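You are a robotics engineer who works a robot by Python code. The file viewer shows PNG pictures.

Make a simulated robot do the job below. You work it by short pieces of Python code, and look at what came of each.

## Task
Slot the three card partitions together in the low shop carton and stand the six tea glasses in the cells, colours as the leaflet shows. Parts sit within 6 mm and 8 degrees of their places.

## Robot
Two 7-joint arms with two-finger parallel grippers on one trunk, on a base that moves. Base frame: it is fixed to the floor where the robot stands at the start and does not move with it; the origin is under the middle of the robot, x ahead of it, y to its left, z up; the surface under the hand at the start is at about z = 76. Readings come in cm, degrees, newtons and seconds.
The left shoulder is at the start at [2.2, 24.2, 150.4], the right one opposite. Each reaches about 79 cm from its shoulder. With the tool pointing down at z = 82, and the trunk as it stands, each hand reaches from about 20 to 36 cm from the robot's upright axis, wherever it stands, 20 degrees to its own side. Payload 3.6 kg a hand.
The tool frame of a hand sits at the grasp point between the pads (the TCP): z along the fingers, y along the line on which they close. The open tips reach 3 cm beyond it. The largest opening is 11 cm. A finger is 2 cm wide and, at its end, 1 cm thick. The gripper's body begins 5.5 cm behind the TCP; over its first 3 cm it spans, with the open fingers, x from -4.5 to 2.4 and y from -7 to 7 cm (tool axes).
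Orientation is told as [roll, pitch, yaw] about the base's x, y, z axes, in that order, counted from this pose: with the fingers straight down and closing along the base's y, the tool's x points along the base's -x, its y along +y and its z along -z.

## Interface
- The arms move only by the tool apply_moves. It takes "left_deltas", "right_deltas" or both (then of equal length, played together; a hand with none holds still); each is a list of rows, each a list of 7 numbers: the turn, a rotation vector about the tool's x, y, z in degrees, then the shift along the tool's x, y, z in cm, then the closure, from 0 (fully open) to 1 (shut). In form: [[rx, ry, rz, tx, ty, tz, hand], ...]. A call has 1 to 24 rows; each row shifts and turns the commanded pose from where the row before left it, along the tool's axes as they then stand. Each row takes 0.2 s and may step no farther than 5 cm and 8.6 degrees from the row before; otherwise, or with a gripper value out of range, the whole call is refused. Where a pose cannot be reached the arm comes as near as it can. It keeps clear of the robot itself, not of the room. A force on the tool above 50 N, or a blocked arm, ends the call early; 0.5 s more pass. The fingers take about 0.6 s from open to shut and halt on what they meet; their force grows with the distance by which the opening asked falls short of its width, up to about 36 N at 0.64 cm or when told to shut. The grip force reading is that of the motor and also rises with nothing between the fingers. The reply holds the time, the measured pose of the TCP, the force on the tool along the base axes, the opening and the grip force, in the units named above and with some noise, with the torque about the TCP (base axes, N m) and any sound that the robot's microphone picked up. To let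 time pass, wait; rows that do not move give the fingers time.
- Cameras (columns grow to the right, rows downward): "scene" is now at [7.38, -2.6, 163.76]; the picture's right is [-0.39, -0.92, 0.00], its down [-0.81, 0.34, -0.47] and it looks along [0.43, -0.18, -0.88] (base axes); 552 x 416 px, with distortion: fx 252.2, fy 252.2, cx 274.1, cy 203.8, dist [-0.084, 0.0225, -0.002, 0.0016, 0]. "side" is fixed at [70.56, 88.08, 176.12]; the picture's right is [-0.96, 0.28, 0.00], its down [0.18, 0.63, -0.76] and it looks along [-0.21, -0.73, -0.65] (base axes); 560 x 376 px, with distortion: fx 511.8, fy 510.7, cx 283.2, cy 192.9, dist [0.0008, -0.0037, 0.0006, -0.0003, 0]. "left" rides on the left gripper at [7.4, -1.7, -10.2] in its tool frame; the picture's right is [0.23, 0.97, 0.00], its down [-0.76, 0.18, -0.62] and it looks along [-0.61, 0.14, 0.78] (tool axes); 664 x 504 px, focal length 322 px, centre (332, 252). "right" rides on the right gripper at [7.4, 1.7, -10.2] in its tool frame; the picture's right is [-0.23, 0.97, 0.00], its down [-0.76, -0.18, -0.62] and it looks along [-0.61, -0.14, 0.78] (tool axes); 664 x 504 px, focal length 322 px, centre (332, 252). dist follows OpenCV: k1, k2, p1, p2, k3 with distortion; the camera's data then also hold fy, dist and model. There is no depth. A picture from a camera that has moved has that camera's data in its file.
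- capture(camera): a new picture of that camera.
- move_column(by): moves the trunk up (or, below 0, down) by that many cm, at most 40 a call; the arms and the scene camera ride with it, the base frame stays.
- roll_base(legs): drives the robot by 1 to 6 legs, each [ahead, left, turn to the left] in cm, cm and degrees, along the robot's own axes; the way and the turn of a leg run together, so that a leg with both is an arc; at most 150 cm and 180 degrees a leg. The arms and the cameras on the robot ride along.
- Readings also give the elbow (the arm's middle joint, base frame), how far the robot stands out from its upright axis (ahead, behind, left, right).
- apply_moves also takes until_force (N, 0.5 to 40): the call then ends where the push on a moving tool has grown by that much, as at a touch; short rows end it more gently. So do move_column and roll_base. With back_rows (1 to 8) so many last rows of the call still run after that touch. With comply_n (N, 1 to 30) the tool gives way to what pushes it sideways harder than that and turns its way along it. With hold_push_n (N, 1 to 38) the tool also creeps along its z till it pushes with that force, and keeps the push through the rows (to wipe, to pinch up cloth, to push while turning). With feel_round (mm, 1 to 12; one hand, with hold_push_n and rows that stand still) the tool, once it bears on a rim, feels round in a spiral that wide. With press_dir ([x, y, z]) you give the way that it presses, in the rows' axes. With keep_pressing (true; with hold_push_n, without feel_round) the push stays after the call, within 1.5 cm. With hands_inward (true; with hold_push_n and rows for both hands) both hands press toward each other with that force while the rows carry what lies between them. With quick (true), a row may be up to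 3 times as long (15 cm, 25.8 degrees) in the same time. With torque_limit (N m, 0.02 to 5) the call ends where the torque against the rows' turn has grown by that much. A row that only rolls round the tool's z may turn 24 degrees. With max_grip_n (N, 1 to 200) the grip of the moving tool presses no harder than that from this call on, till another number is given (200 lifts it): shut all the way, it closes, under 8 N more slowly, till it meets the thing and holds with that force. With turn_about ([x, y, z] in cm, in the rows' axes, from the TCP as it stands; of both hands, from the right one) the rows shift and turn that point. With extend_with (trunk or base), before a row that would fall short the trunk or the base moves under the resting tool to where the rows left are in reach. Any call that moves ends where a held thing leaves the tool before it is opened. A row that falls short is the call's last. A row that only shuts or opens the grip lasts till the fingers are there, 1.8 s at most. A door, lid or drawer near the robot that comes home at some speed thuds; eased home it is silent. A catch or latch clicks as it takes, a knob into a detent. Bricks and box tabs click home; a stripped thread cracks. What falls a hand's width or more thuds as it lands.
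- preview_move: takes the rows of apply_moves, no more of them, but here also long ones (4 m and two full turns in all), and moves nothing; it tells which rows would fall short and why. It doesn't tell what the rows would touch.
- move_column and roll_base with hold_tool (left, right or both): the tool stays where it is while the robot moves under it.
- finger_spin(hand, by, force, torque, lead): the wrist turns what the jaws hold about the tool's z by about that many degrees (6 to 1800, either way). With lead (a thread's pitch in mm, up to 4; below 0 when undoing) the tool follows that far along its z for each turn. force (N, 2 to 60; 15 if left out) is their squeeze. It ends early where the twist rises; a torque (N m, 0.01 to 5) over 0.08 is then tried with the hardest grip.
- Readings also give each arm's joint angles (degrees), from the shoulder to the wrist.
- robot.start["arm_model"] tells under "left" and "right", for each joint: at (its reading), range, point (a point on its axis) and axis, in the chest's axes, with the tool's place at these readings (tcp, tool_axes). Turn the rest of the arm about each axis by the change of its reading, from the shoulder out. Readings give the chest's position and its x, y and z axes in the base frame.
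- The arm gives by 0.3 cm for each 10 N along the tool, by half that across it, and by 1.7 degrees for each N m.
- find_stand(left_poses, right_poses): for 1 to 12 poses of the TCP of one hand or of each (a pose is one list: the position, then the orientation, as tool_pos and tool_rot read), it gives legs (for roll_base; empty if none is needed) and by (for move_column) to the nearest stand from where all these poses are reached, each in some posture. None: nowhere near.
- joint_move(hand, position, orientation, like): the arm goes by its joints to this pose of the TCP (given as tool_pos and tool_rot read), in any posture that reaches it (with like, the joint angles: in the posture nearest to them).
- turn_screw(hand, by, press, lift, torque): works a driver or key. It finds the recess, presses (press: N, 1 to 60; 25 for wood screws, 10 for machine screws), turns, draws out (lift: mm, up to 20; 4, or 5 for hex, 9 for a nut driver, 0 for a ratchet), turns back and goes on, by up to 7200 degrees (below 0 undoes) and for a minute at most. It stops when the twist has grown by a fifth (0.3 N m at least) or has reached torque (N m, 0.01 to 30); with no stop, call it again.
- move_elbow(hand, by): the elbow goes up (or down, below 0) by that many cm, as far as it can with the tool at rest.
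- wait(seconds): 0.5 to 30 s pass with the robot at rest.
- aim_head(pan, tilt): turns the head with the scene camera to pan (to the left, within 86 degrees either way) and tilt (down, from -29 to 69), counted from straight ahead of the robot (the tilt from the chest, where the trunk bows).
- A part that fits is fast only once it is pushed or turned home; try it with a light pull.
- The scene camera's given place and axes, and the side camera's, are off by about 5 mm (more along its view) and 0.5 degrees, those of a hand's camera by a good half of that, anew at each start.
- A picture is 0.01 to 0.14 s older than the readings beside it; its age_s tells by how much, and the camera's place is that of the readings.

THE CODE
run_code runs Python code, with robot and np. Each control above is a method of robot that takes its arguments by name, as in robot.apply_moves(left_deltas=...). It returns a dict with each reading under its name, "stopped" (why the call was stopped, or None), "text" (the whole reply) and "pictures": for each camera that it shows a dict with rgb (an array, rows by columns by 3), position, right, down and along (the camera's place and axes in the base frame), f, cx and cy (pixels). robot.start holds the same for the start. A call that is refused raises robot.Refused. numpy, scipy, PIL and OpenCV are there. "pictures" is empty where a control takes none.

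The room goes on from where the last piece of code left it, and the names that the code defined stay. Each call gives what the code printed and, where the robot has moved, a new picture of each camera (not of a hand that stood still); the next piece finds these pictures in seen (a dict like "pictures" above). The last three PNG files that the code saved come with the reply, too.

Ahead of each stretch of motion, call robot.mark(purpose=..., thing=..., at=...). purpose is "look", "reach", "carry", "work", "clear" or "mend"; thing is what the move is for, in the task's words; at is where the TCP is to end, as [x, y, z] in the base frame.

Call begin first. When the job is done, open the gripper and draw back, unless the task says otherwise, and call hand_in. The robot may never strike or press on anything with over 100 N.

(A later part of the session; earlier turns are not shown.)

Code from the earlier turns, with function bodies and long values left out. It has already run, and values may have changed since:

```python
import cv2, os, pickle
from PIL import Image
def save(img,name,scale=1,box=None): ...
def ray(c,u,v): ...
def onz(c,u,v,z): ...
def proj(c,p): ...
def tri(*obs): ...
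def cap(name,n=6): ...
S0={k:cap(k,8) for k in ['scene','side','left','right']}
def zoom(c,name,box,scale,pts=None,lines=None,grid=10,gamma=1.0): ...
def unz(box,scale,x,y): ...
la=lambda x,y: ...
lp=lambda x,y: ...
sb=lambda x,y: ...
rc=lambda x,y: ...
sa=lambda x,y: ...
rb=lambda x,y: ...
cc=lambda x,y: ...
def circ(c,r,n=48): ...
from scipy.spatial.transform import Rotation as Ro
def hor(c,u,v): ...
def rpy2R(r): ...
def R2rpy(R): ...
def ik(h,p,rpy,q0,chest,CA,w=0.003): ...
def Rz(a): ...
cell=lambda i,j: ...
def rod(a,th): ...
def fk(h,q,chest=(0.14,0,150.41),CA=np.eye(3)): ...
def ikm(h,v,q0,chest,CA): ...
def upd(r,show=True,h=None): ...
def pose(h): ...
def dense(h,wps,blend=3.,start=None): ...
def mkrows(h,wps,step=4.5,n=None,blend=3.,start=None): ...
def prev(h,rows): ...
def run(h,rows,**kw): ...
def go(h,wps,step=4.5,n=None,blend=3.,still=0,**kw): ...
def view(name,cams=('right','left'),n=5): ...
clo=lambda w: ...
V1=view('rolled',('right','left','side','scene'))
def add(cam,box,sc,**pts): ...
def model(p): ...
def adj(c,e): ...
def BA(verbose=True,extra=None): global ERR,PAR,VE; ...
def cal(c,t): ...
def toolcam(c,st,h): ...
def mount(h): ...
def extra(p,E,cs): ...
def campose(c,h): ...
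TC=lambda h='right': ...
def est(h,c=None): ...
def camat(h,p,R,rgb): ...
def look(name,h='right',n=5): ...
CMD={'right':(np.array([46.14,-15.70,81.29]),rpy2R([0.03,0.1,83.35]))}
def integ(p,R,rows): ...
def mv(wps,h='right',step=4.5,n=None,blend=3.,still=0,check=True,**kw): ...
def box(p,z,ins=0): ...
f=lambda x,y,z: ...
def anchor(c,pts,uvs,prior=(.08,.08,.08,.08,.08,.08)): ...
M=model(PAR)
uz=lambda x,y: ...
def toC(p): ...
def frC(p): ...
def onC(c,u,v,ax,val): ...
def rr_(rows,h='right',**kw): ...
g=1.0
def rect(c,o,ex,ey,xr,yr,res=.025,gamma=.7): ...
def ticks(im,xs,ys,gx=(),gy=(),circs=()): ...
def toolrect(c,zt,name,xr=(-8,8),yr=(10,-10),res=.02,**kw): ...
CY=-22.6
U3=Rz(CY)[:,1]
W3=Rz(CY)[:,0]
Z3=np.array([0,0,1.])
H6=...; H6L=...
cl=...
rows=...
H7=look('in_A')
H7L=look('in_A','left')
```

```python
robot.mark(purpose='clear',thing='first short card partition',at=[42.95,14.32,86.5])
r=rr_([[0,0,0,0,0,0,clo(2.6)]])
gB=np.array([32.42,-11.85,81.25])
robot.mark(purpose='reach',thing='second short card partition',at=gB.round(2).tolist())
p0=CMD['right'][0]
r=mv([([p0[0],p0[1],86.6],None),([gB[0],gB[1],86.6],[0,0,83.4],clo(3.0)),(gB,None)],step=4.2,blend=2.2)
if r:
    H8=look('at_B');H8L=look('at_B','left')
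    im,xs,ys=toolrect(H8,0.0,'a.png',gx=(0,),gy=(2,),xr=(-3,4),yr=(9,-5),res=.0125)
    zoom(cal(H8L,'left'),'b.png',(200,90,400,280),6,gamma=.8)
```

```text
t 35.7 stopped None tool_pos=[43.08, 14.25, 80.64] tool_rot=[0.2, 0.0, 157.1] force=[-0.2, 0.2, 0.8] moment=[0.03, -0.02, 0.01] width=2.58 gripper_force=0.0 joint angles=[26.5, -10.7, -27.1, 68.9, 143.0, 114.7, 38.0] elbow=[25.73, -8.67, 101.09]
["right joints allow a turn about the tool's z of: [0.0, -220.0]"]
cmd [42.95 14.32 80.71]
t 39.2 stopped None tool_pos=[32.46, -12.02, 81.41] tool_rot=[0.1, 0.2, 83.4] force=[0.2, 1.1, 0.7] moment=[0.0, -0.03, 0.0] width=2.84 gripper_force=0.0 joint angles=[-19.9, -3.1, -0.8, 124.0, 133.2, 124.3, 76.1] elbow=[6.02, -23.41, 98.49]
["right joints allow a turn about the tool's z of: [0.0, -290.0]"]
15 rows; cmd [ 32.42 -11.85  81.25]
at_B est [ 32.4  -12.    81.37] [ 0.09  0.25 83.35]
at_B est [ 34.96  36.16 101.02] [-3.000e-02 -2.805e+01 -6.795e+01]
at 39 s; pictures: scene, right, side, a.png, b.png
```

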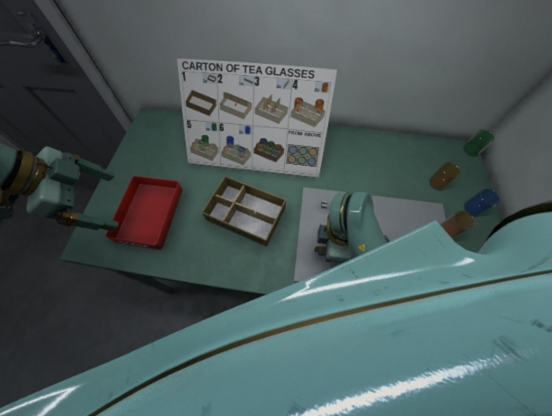

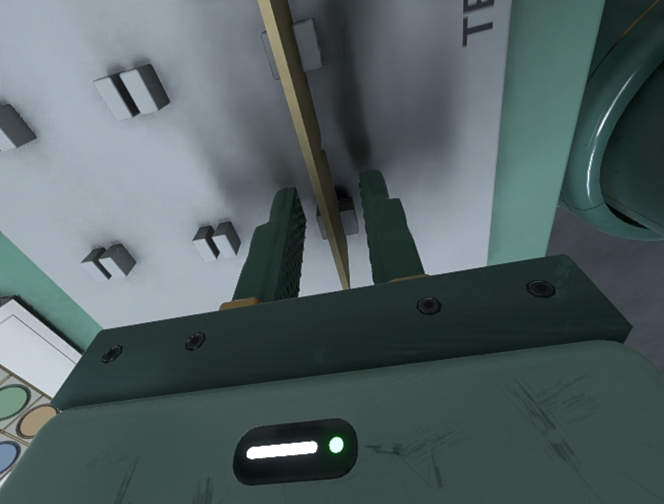

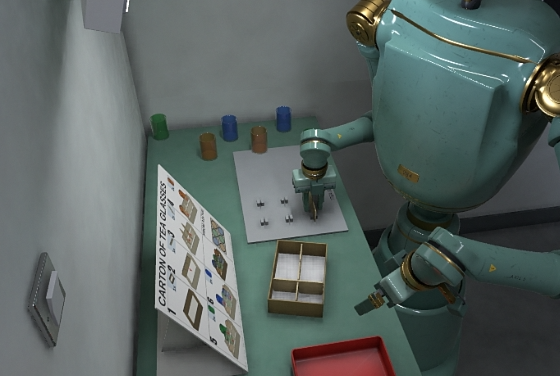

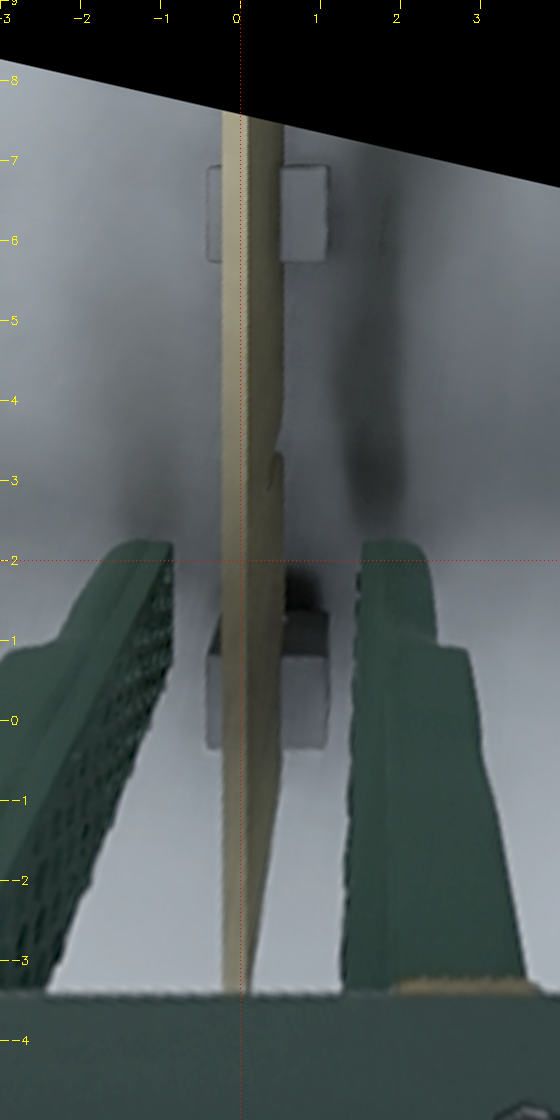

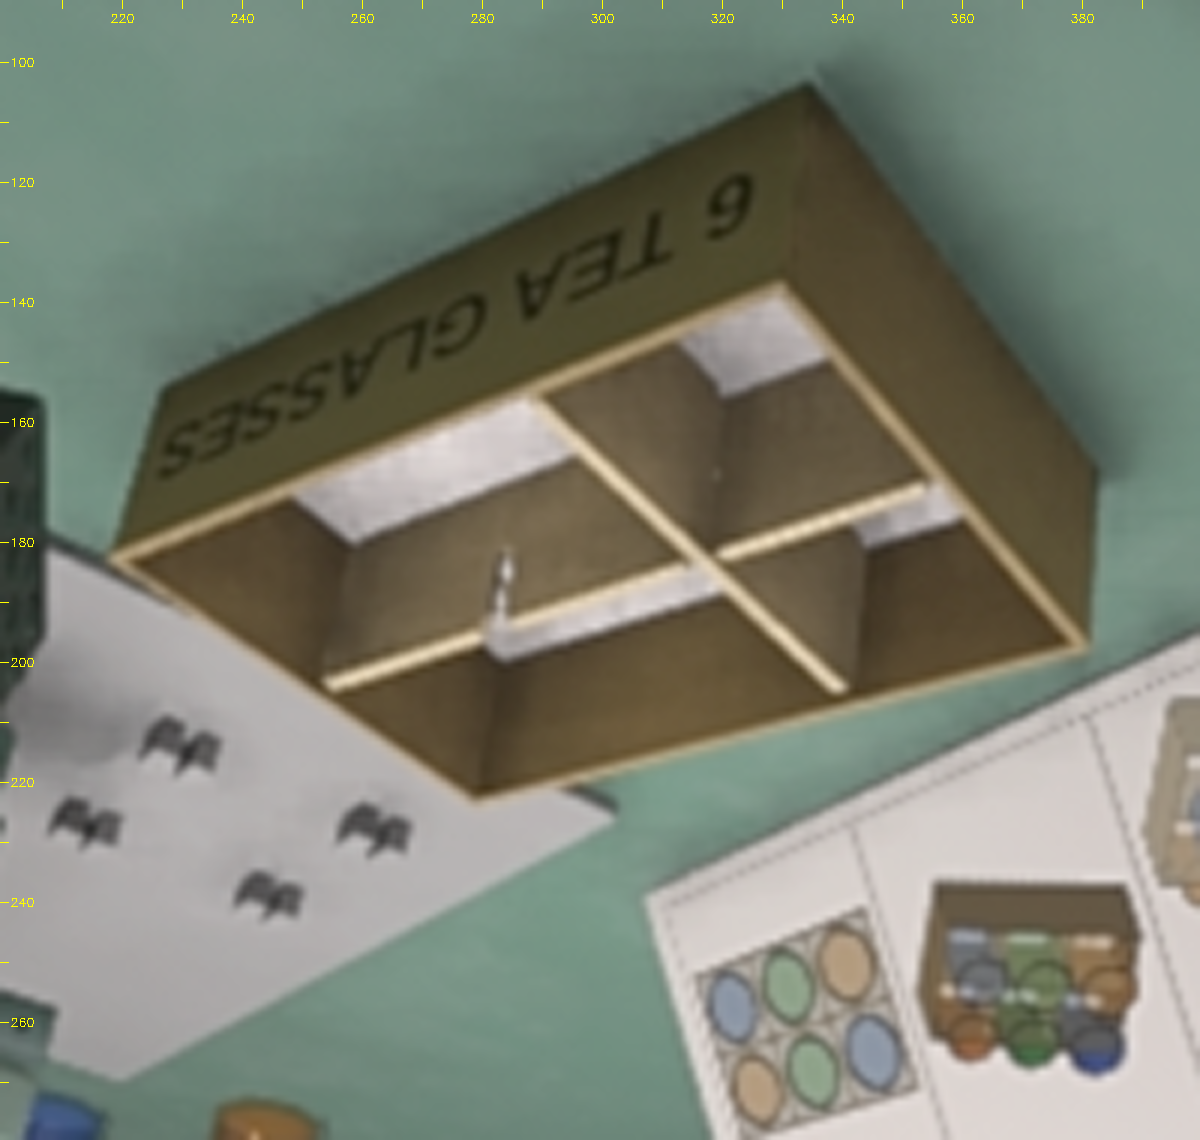

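```python
r=rr_([[0,0,0,0,-.03,0.05,clo(1.6)],[0,0,0,0,0,0,1.0]])
tB=np.array([43.02,14.34,0])-6.25*U3-.2*W3
robot.mark(purpose='carry',thing='second short card partition',at=(tB+80.8*Z3).round(2).tolist())
p0=CMD['right'][0]
r=mv([([p0[0],p0[1],87.4],None),(tB+87.4*Z3,[0,0,180+CY]),(tB+86.0*Z3,None)],step=4.2,blend=2.2)
if r:
    H9=look('hover_B');H9L=look('hover_B','left')
    im,xs,ys=toolrect(H9,5.3,'a.png',gx=(0,),xr=(-9,8),yr=(10,-6),res=.015)
    im,xs,ys=toolrect(H9,4.65,'b.png',xr=(-2,2),yr=(4,-1),res=.007)
```

```text
t 41.1 stopped None tool_pos=[32.37, -11.79, 81.27] tool_rot=[0.1, 0.3, 83.4] force=[-0.3, 0.0, -0.3] moment=[-0.02, -0.01, -0.02] width=0.24 gripper_force=22.0 joint angles=[-19.7, -3.4, -0.9, 123.6, 133.0, 124.0, 76.2] elbow=[5.83, -23.06, 98.59]
["right joints allow a turn about the tool's z of: [0.0, -290.0]"]
cmd [ 32.45 -11.85  81.2 ]
t 44.3 stopped None tool_pos=[40.54, 8.74, 86.07] tool_rot=[0.4, -0.2, 157.3] force=[-0.5, -0.1, 0.7] moment=[-0.01, 0.0, 0.0] width=0.24 gripper_force=21.9 joint angles=[21.7, 2.2, -34.7, 94.8, 139.6, 138.2, 30.9] elbow=[26.12, -15.25, 99.14]
["right joints allow a turn about the tool's z of: [40.0, -220.0]"]
14 rows; cmd [40.43  8.65 86.  ]
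hover_B est [40.46  8.71 86.01] [  0.35  -0.22 157.33]
hover_B est [ 34.97  36.15 101.01] [-4.000e-02 -2.805e+01 -6.795e+01]
at 44 s; pictures: scene, right, side, a.png, b.png
```

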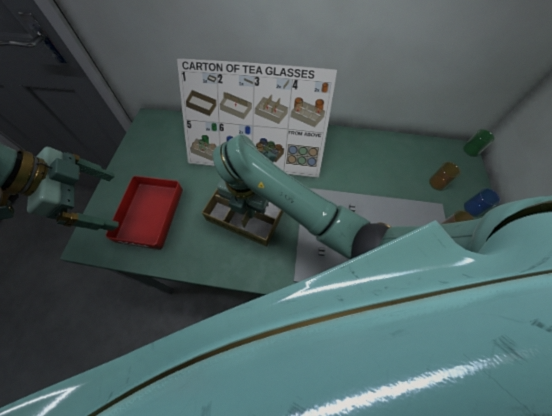

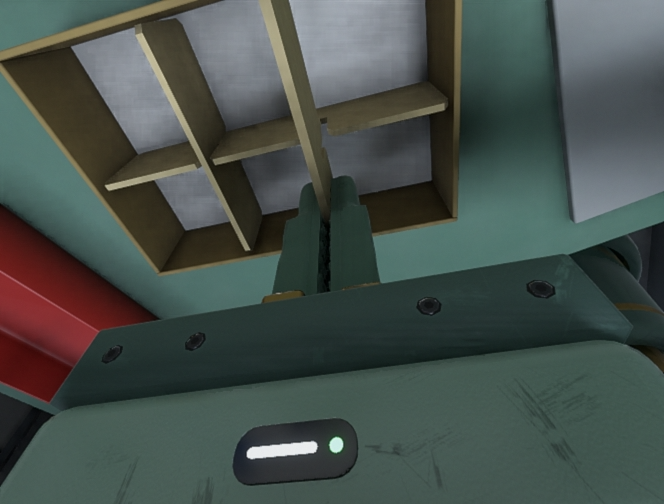

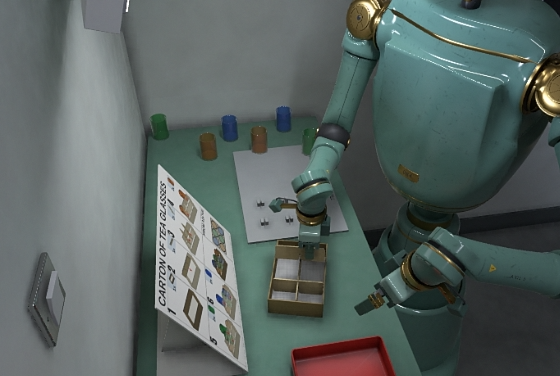

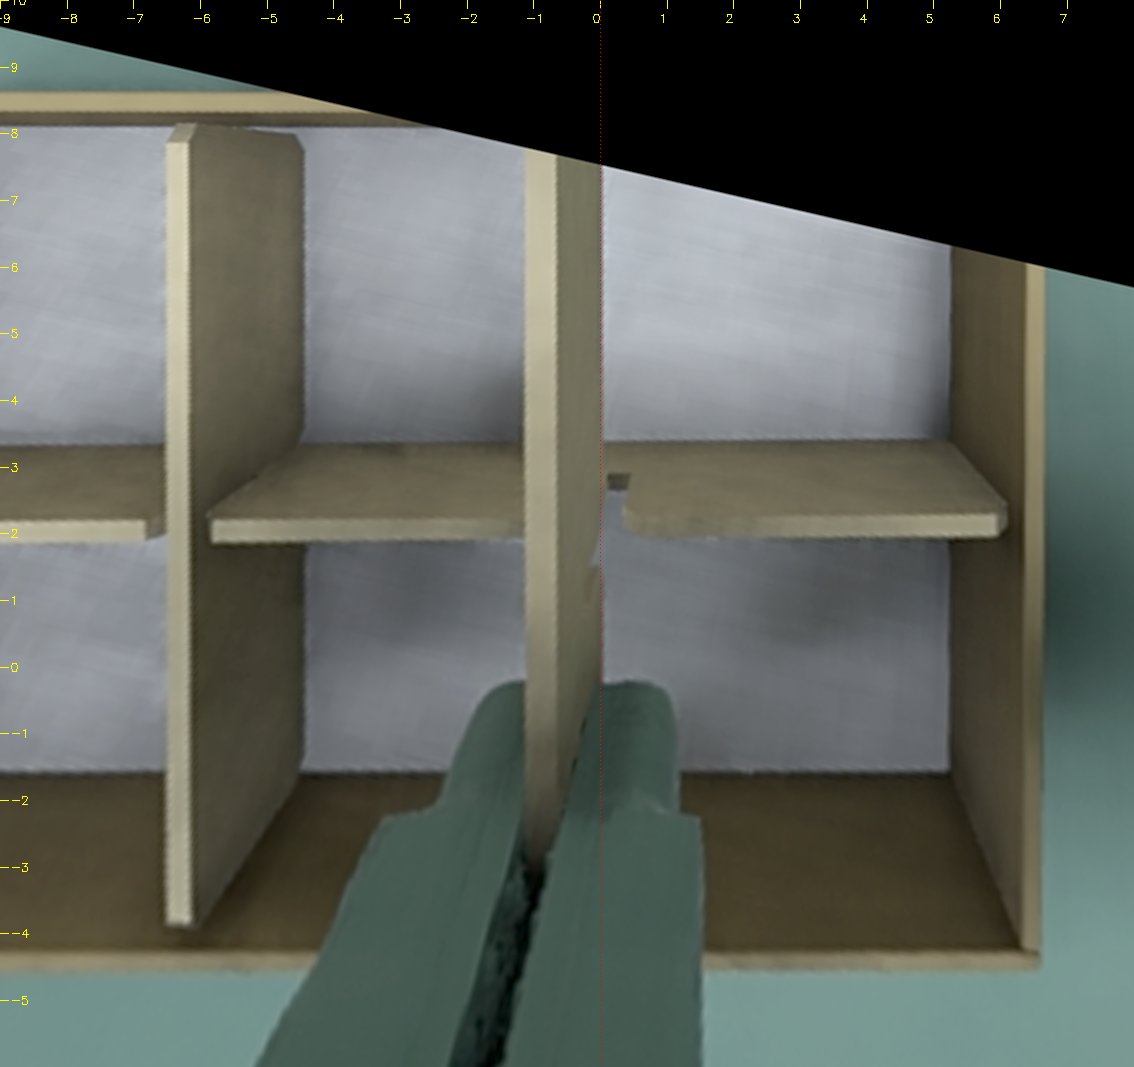

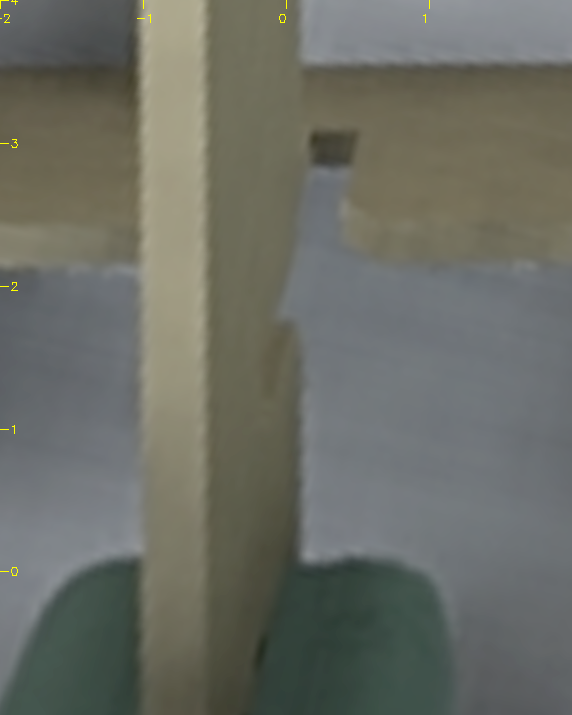

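```python
rows=[[0,0,0,-.12,.1,.15,g]]+[[0,0,0,0,0,d,g] for d in [.2,.2,.2,.2,.25,.35,.5,.5,.5,.5,.5,.45,.3,.2,.15,.12,.1,.1,.08]]+[[0,0,0,0,0,0,g]]*2
print(sum(r_[5] for r_ in rows))
r=rr_(rows,until_force=5)
H10=look('in_B');H10L=look('in_B','left')
im,xs,ys=toolrect(H10,-.05,'a.png',gx=(0,),xr=(-9,8),yr=(9,-5),res=.015)
```

```text
5.55
t 48.7 stopped stopped in row 19 (right hand): the force on the tool changed by as much as was asked; the commanded pose now lies on the row's line, as far along as the tool got tool_pos=[40.45, 8.74, 80.95] tool_rot=[0.4, 0.3, 157.0] force=[-0.4, 0.6, 2.1] moment=[-0.02, -0.05, 0.02] width=0.24 gripper_force=22.3 joint angles=[16.9, -2.7, -29.1, 86.7, 140.6, 123.3, 33.7] elbow=[23.17, -14.42, 98.04]
["right joints allow a turn about the tool's z of: [10.0, -220.0]", "stopped in row 19 (right hand): the force on the tool changed by as much as was asked; the commanded pose now lies on the row's line, as far along as the tool got"]
cmd [40.41  8.67 80.89]
in_B est [40.41  8.67 80.89] [  0.43   0.28 157.01]
in_B est [ 34.95  36.15 101.02] [-3.000e-02 -2.806e+01 -6.795e+01]
at 49 s; pictures: scene, right, side, a.png
```

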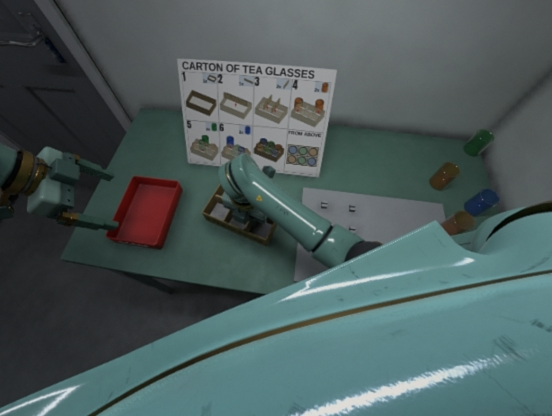

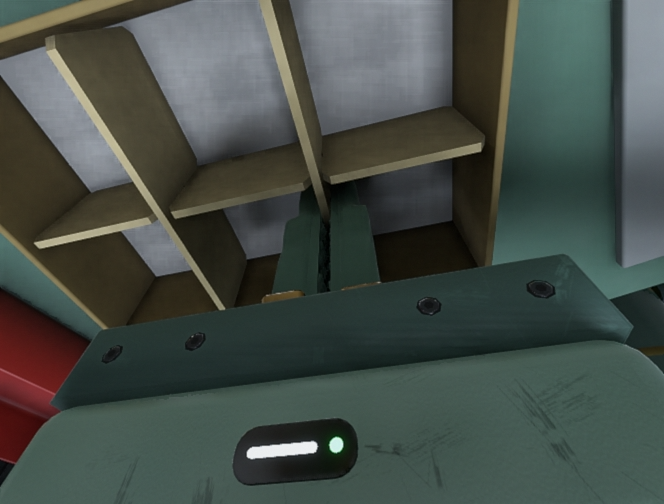

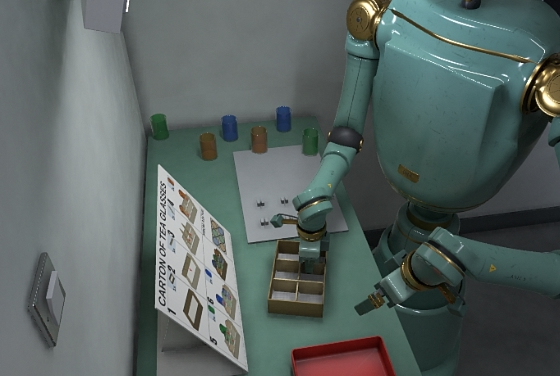

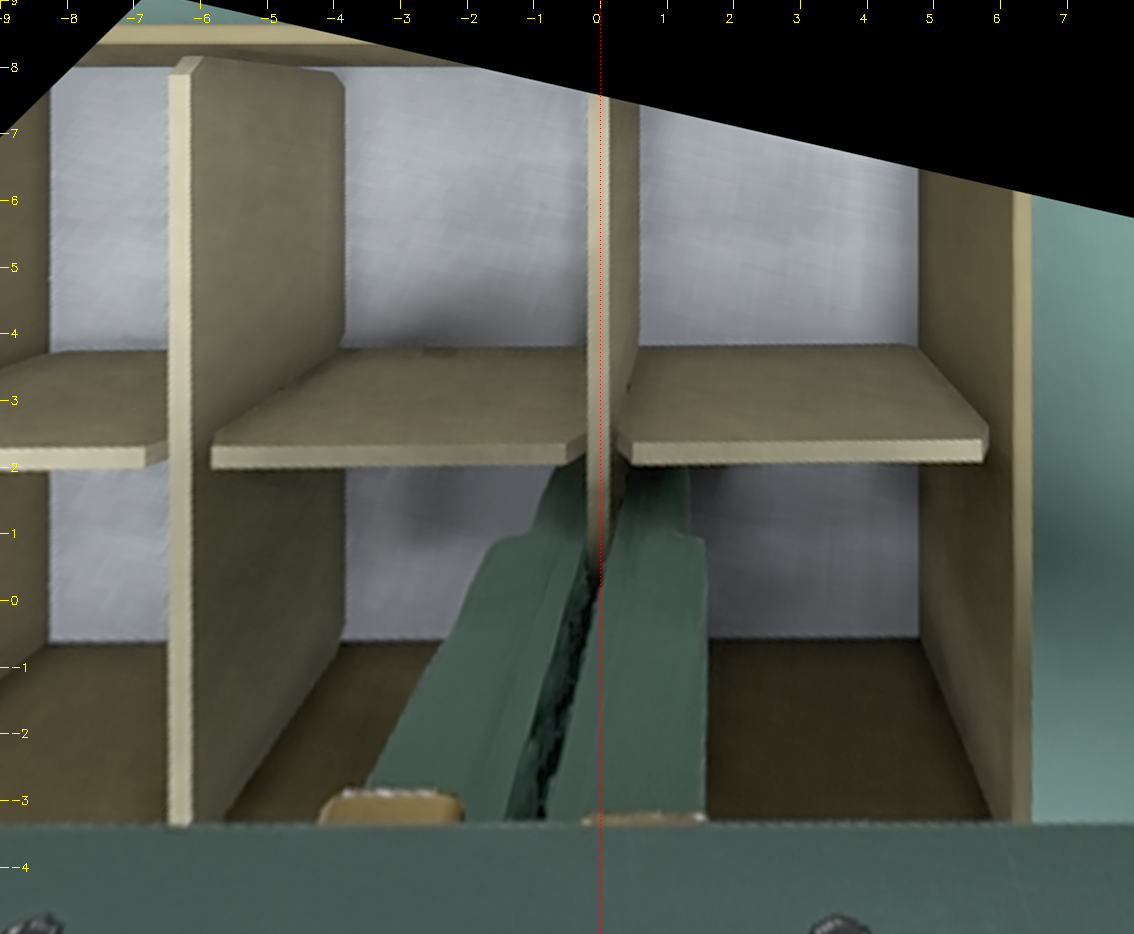

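```python
SN={k:cap(k,8) for k in ['side','scene']}
GL={'amberA':[39.2,-46.8,76.5],'amberB':[55.85,-48.7,76.0],'blueA':[47.0,-57.3,76.0],'blueB':[28.0,-57.5,76.0],'greenN':[23.4,-41.3,76.5],'greenF':[69.9,-65.0,76.0]}
GRAD,GH=2.65,7.2
def cyl(g,r=None,h=None): return [circ(g,r or GRAD),circ(np.array(g)+[0,0,h or GH],r or GRAD)]
allc=sum([cyl(g_) for g_ in GL.values()],[])
def zoomd(c,name,box,scale,lines,gamma=.7):
    zoom(c,name,box,scale,gamma=gamma);im=np.array(Image.open(name))
    for L_ in lines:
        for u,v in proj(c,L_):
            if abs(u)<2000 and abs(v)<2000: cv2.circle(im,(int(round((u-box[0]+.5)*scale-.5)),int(round((v-box[1]+.5)*scale-.5))),1,(255,0,0),-1)
    Image.fromarray(im).save(name)
zoomd(cal(S0['right'],'right'),'a.png',(40,0,340,330),4,allc)
zoomd(cal(V1['right'],'right'),'b.png',(0,20,140,140),7,allc)
zoomd(cal(SN['side'],'side'),'c.png',(140,95,340,175),8,[l[::3] for l in allc])
```

```text
at 49 s; pictures: a.png, b.png, c.png
```

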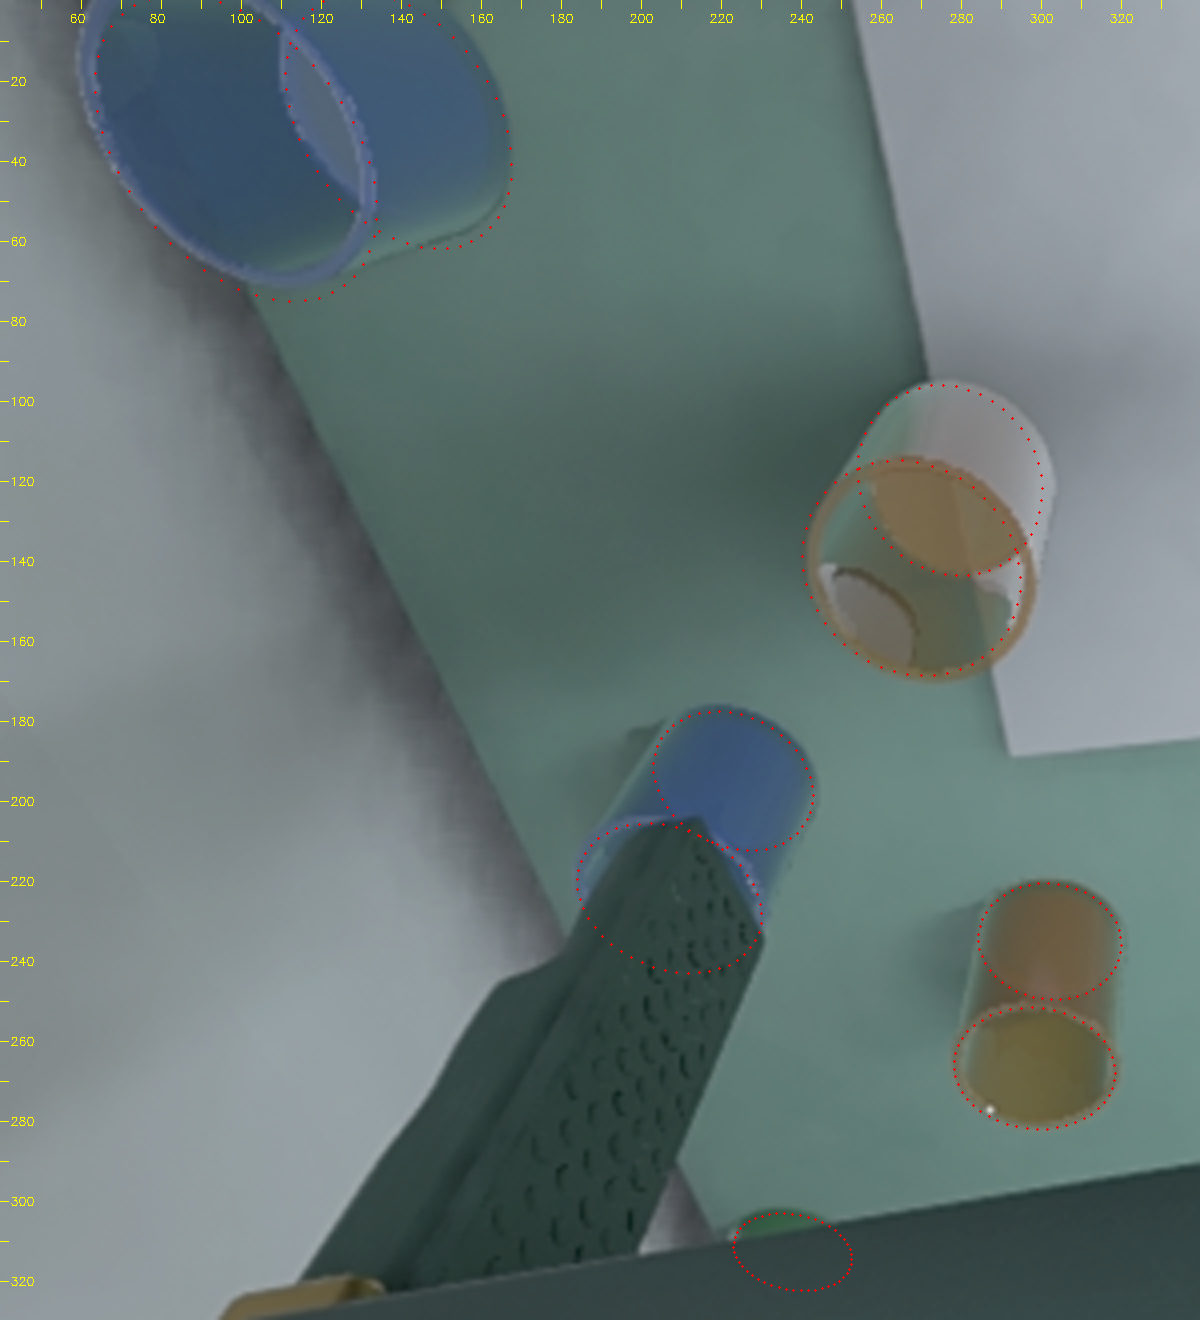

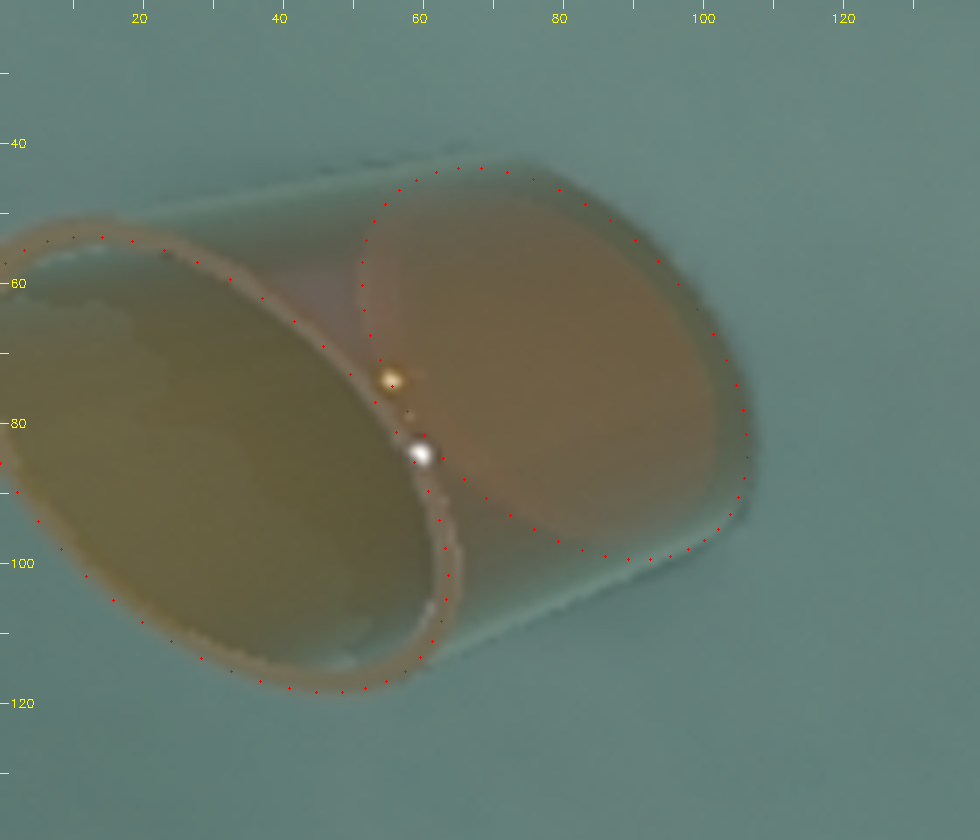

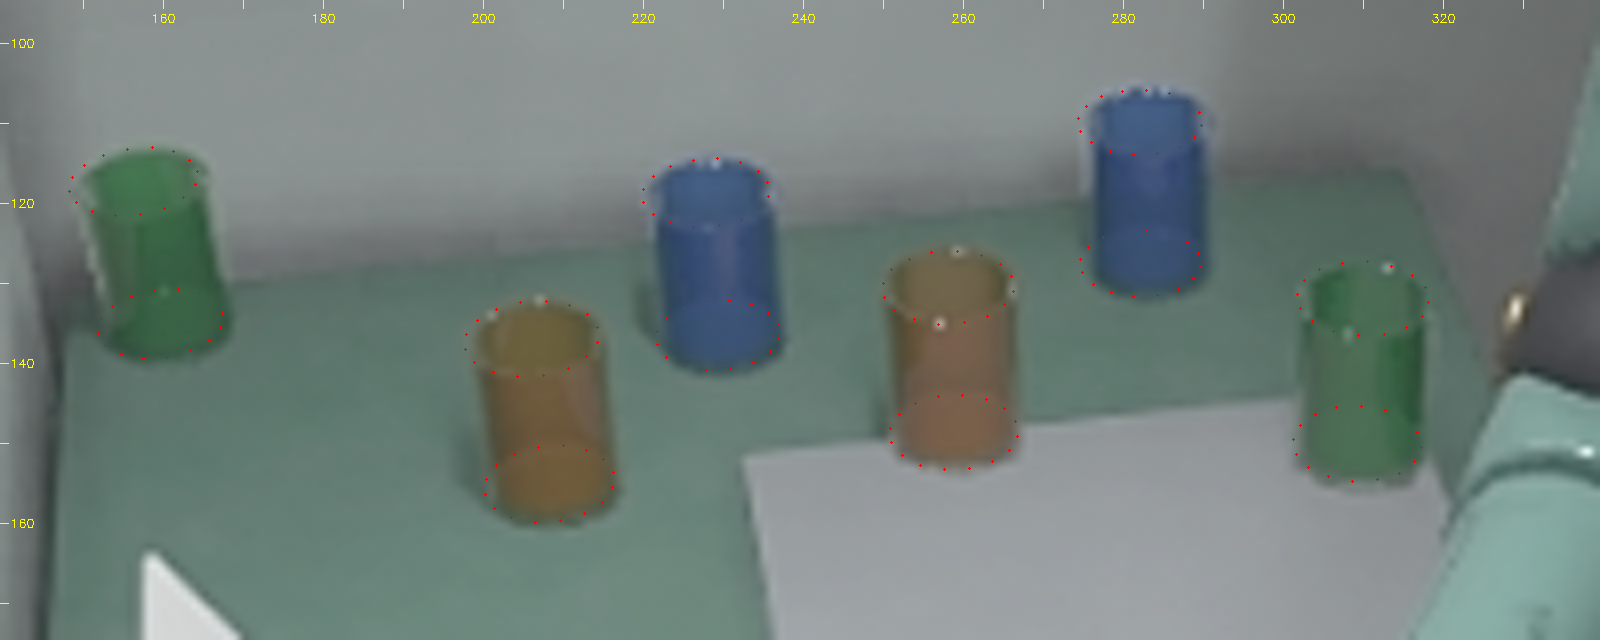

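```python
GL.update(amberA=[39.25,-46.6,76.5],amberB=[55.75,-48.62,76.0],blueA=[46.85,-57.25,76.0],blueB=[27.8,-57.5,76.0],greenF=[69.6,-65.0,76.0]);GRAD=2.73
robot.mark(purpose='clear',thing='second short card partition',at=[40.41,8.67,86.5])
r=rr_([[0,0,0,0,0,0,clo(2.6)]])
gp=np.array(GL['amberA'])+8.0*Z3
robot.mark(purpose='reach',thing='first amber tea glass',at=gp.round(2).tolist())
p0=CMD['right'][0]
r=mv([([p0[0],p0[1],87.5],None),([41,-20,89],[0,0,165],clo(6)),([gp[0],gp[1],90.5],[0,0,173.4],clo(8.5)),(gp,None)],step=4.5,blend=2.6)
if r:
    G1=look('at_amberA');G1L=look('at_amberA','left')
    im,xs,ys=toolrect(G1,.85,'a.png',circs=[(0,0,2.73)],xr=(-6,6),yr=(7,-5),res=.0125)
    zoom(cal(G1L,'left'),'b.png',(200,90,400,280),6,gamma=.8)
```

```text
t 49.2 stopped None tool_pos=[40.22, 8.53, 80.87] tool_rot=[-0.1, 0.1, 157.2] force=[-0.3, -0.2, -0.4] moment=[0.02, -0.01, -0.01] width=2.55 gripper_force=0.0 joint angles=[16.4, -2.6, -28.8, 87.3, 141.0, 122.9, 33.7] elbow=[22.86, -14.46, 98.24]
["right joints allow a turn about the tool's z of: [10.0, -220.0]"]
cmd [40.41  8.67 80.89]
t 53.1 stopped None tool_pos=[39.54, -46.87, 83.93] tool_rot=[-0.4, -0.3, 173.8] force=[0.0, 0.1, 0.3] moment=[-0.02, 0.0, 0.01] width=8.53 gripper_force=0.1 joint angles=[-5.7, 12.2, 61.4, 99.0, 146.6, 132.7, -75.7] elbow=[16.1, -30.65, 98.45]
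["right joints allow a turn about the tool's z of: [290.0, -110.0]"]
17 rows; cmd [ 39.25 -46.6   84.5 ]
at_amberA est [ 39.53 -46.9   83.87] [ -0.49  -0.27 173.79]
at_amberA est [ 34.96  36.14 101.03] [-2.000e-02 -2.804e+01 -6.796e+01]
at 53 s; pictures: scene, right, side, a.png, b.png
```

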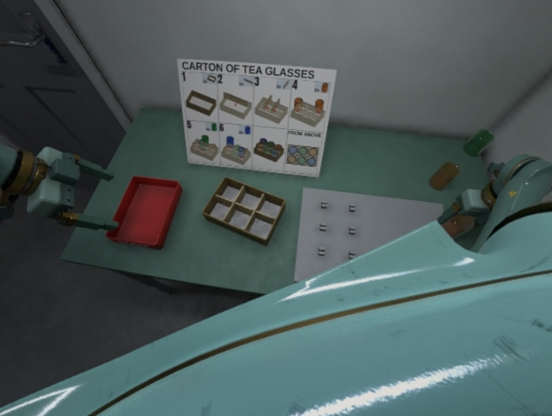

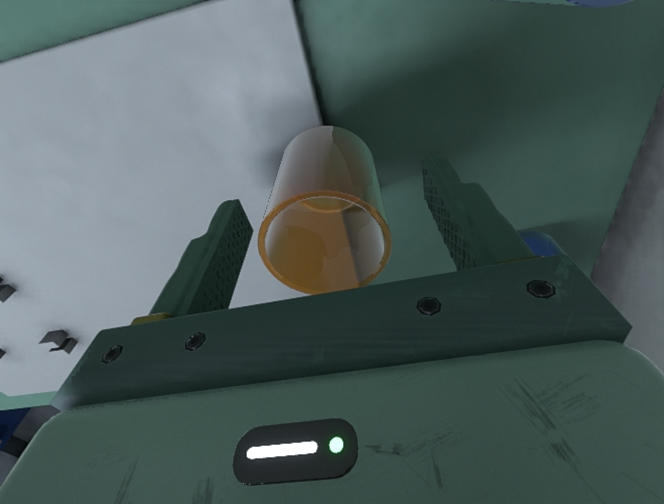

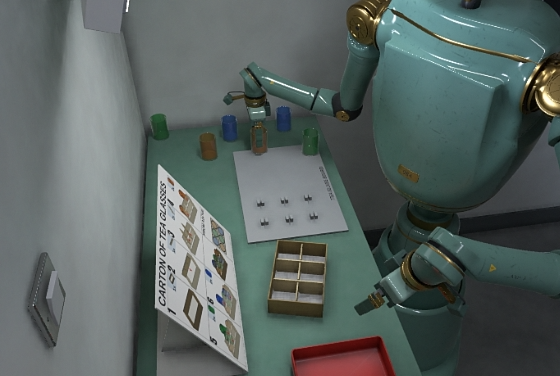

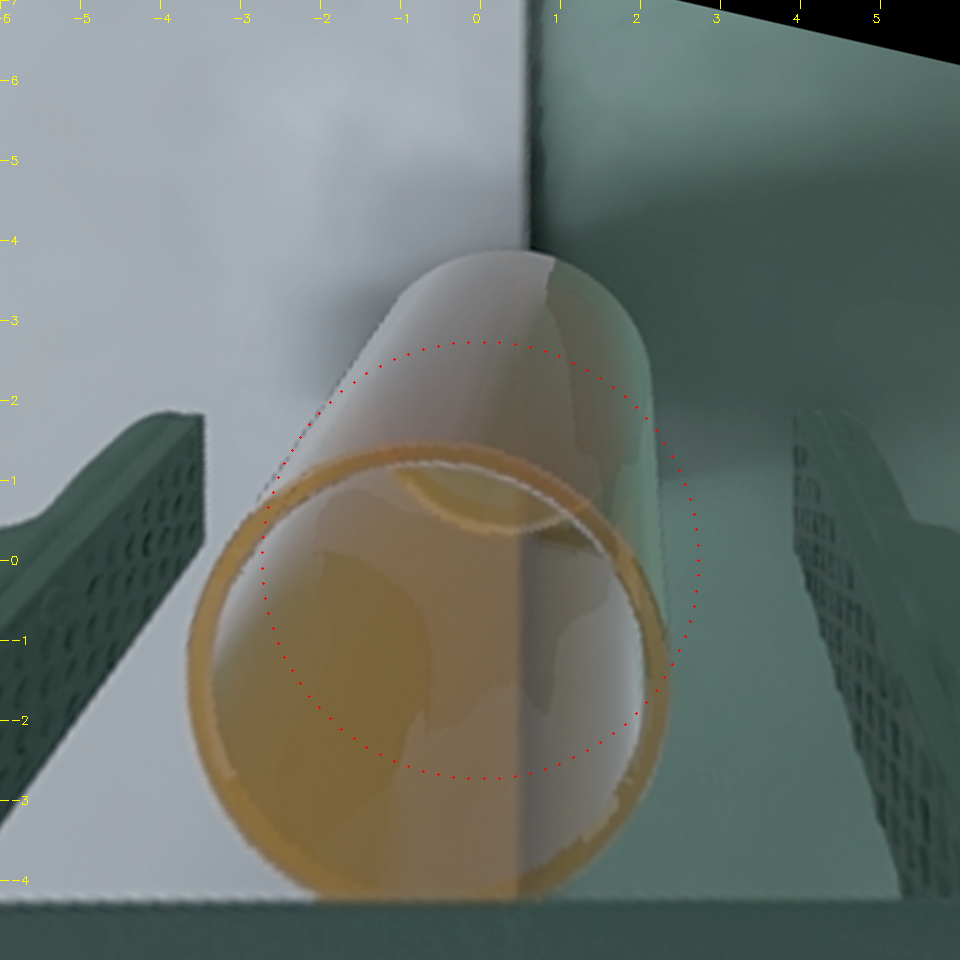

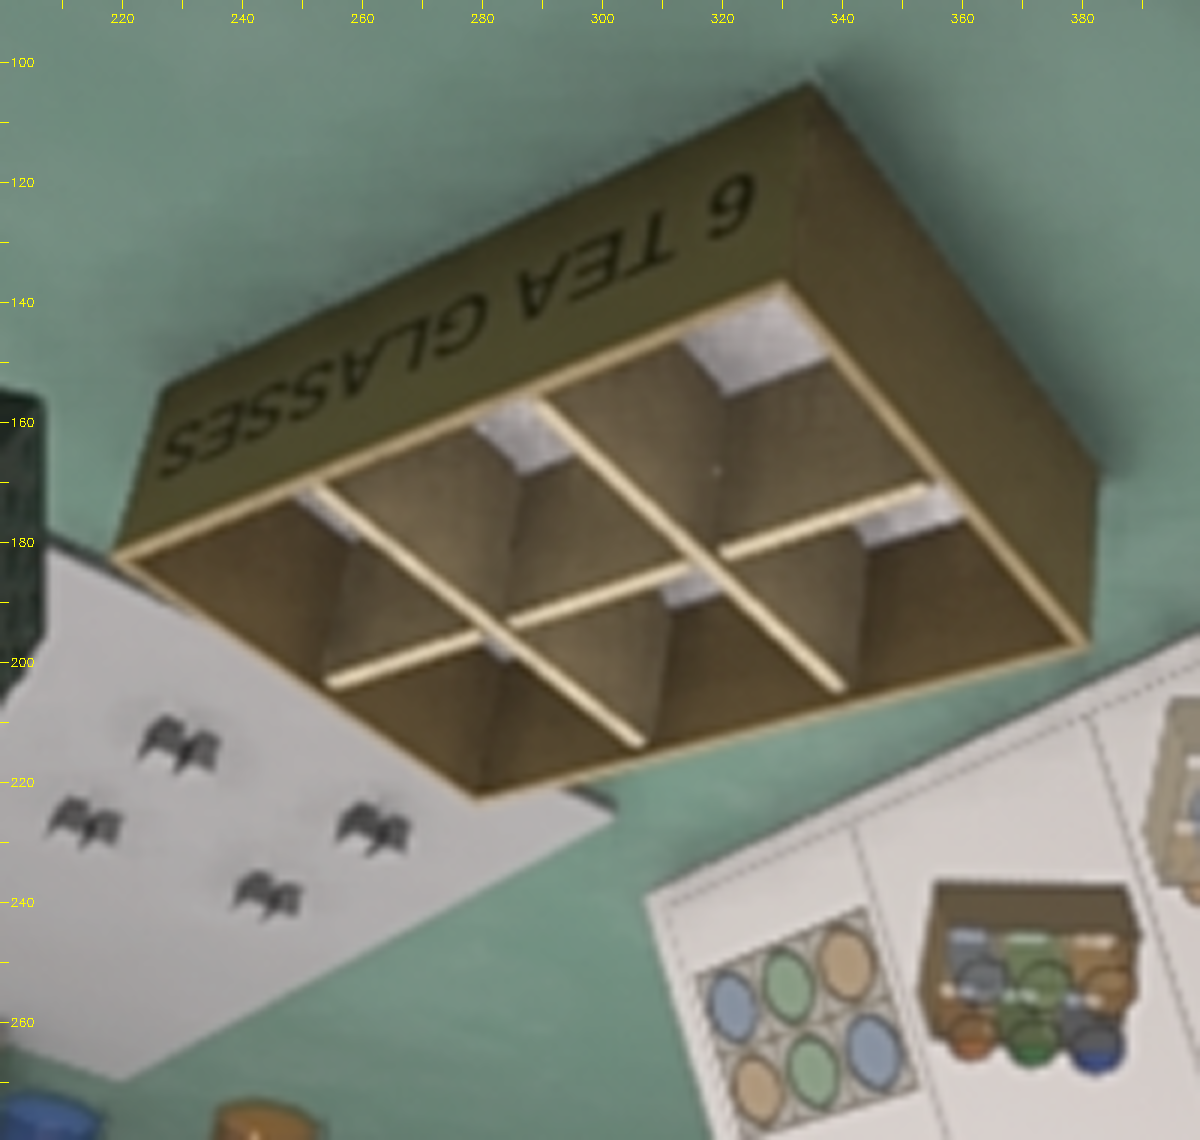

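```python
CMD['right']=est('right')
p,R=CMD['right'];gp=p+R@[-.58,-.40,-.62]
r=mv([(gp,[0,0,173.6],clo(6.4))],n=3,check=False,max_grip_n=16)
r=rr_([[0,0,0,0,0,0,1.0]])
G2=look('grip_amberA')
def gcircs(x,y,zb,zp,R_=2.74,h=7.45):
    c=TC()['position'];out=[]
    for z in (zb,zb-h):
        k=(zp-c[2])/(z-c[2]);out.append((c[1]+(y-c[1])*k,c[0]+(x-c[0])*k,R_*k))
    return out
im,xs,ys=toolrect(G2,8.0,'a.png',circs=gcircs(-.15,-.04,8,8),xr=(-7,7),yr=(6,-9),res=.0125)
```

```text
t 54.2 stopped None tool_pos=[39.01, -46.23, 84.69] tool_rot=[-0.2, -0.2, 173.8] force=[-1.1, 0.5, 0.0] moment=[-0.05, 0.01, 0.02] width=6.54 gripper_force=0.0 joint angles=[-7.3, 11.6, 60.8, 102.3, 146.0, 135.0, -75.6] elbow=[15.08, -30.53, 98.48]
["right joints allow a turn about the tool's z of: [290.0, -110.0]"]
3 rows; cmd [ 39.   -46.44  84.5 ]
t 55.2 stopped None tool_pos=[39.06, -46.2, 84.67] tool_rot=[-0.1, 0.2, 173.8] force=[0.1, 0.3, 0.0] moment=[0.01, -0.02, -0.02] width=5.37 gripper_force=14.2 joint angles=[-7.1, 11.3, 61.1, 102.5, 146.2, 134.5, -75.7] elbow=[15.31, -30.5, 98.43]
["right joints allow a turn about the tool's z of: [290.0, -110.0]"]
cmd [ 39.   -46.44  84.5 ]
grip_amberA est [ 39.02 -46.25  84.64] [-1.1000e-01  2.5000e-01  1.7375e+02]
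at 55 s; pictures: scene, right, side, a.png
```

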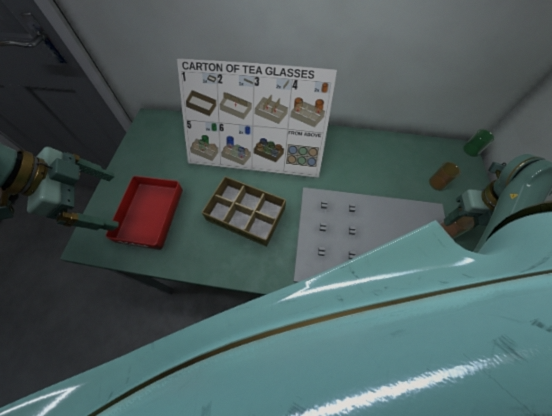

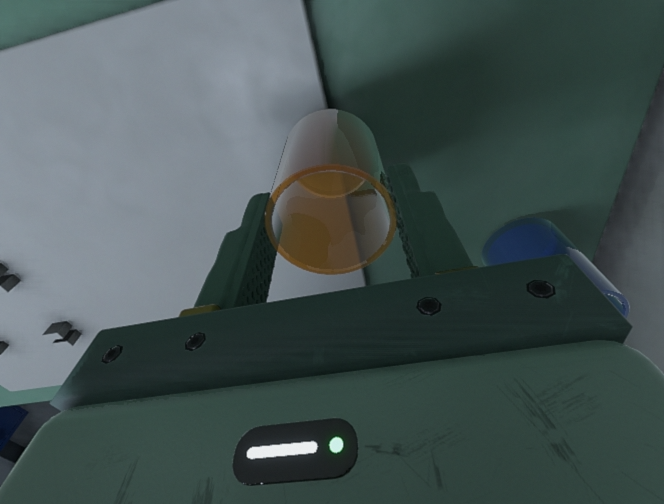

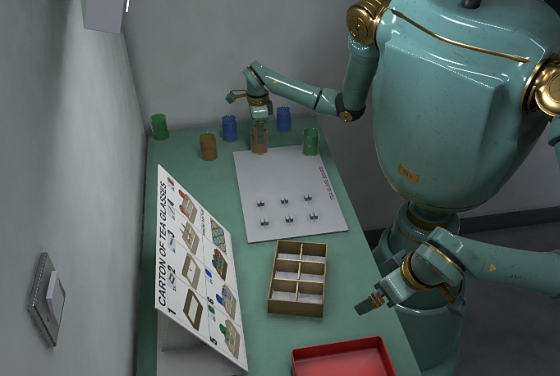

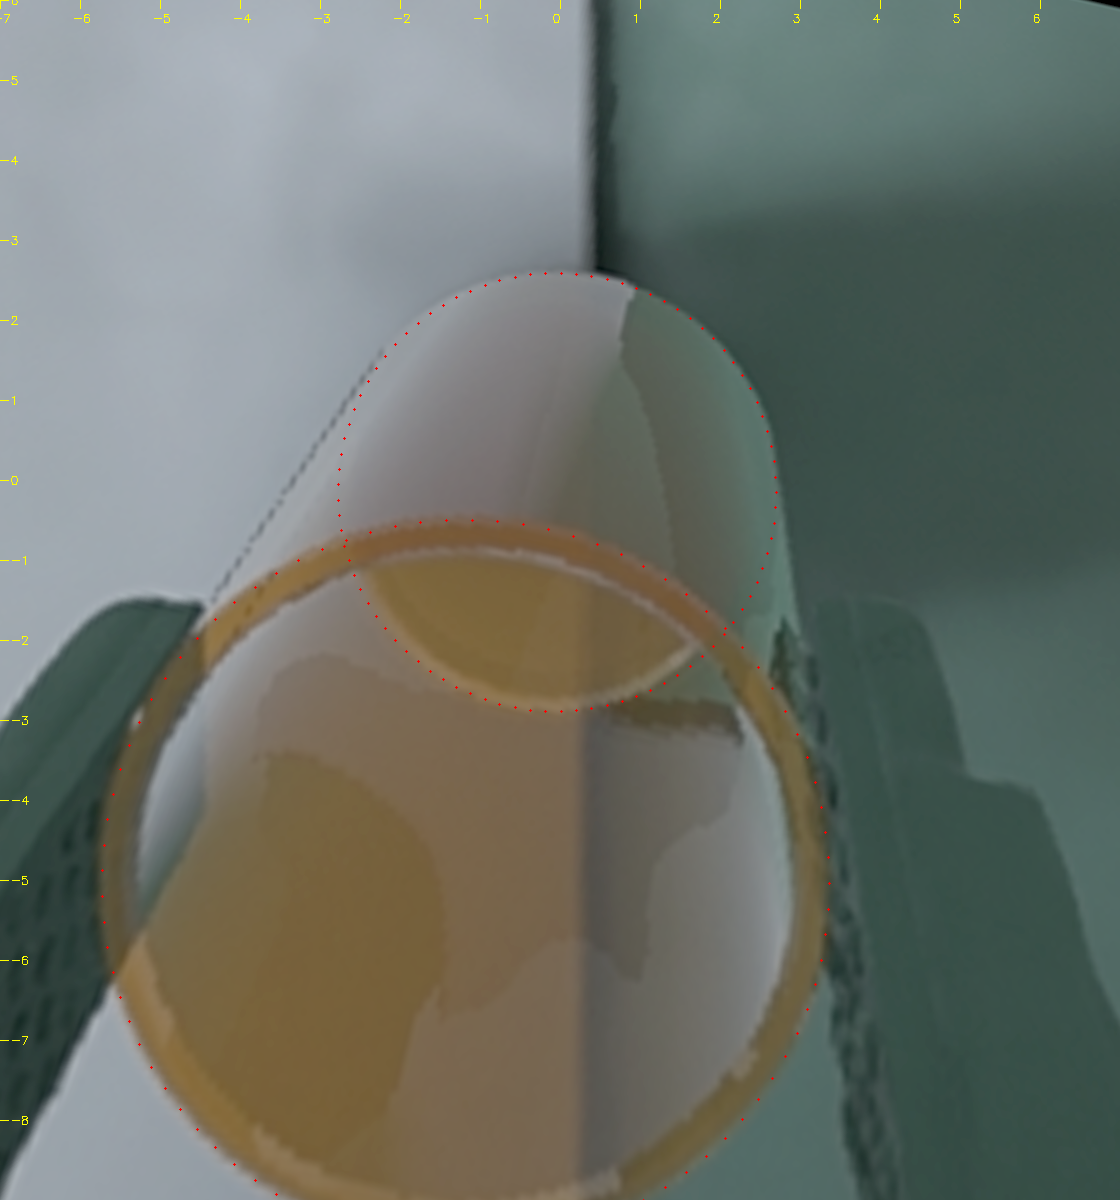

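```python
def sync(w=.5,h='right'):
    p,R=CMD[h];p2,R2=est(h);CMD[h]=(p*(1-w)+p2*w,Ro.from_matrix([R,R2]).mean([1-w,w]).as_matrix())
sync()
CC=np.array([43.78,10.68,0])
cellp=lambda i,j:CC+6.25*i*U3+3.12*j*W3
t=cellp(1,-1)
robot.mark(purpose='carry',thing='first amber tea glass',at=(t+84.2*Z3).round(2).tolist())
p0=CMD['right'][0]
r=mv([([p0[0],p0[1],88.5],None),([43,-20,90.3],[0,0,145]),(t+90.8*Z3,[0,0,112.4]),(t+89.6*Z3,None)],step=4.3,blend=2.6)
def hoverview(c,zp,name,g=(-.15,-.04,8.0),res=.015,rng=8):
    # carton-aligned view, in the tool's frame, of the plane zp below the TCP
    p,R=campose(c,'right');t=TC();t['rgb']=c['rgb']
    ex=-R.T@U3;ey=R.T@W3;ex[2]=0;ey[2]=0
    im,xs,ys=rect(t,[g[0],g[1],zp],ex,ey,(-rng,rng),(rng,-rng),res)
    cs=[((np.array([x_-g[0],y_-g[1],0])@ex),(np.array([x_-g[0],y_-g[1],0])@ey),r_) for y_,x_,r_ in gcircs(g[0],g[1],g[2],zp)]
    Image.fromarray(ticks(im,xs,ys,gx=(-2.98,2.98),gy=(-2.98,2.98),circs=cs)).save(name)
if r:
    G3=look('hover_amberA');G3L=look('hover_amberA','left')
    hoverview(G3,89.6-80.75,'a.png')
    zoom(cal(G3L,'left'),'b.png',(200,90,400,280),6,gamma=.8)
```

```text
18 NOT RUN: right hand would fall short: row 17 (row 17: the arm would meet the robot's body; short by 3.2 cm and 3.0 degrees; another posture of the arm reaches the last pose; with extend_with the robot looks for a place from which the rows are in reach)
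at 55 s; pictures: scene, side
```

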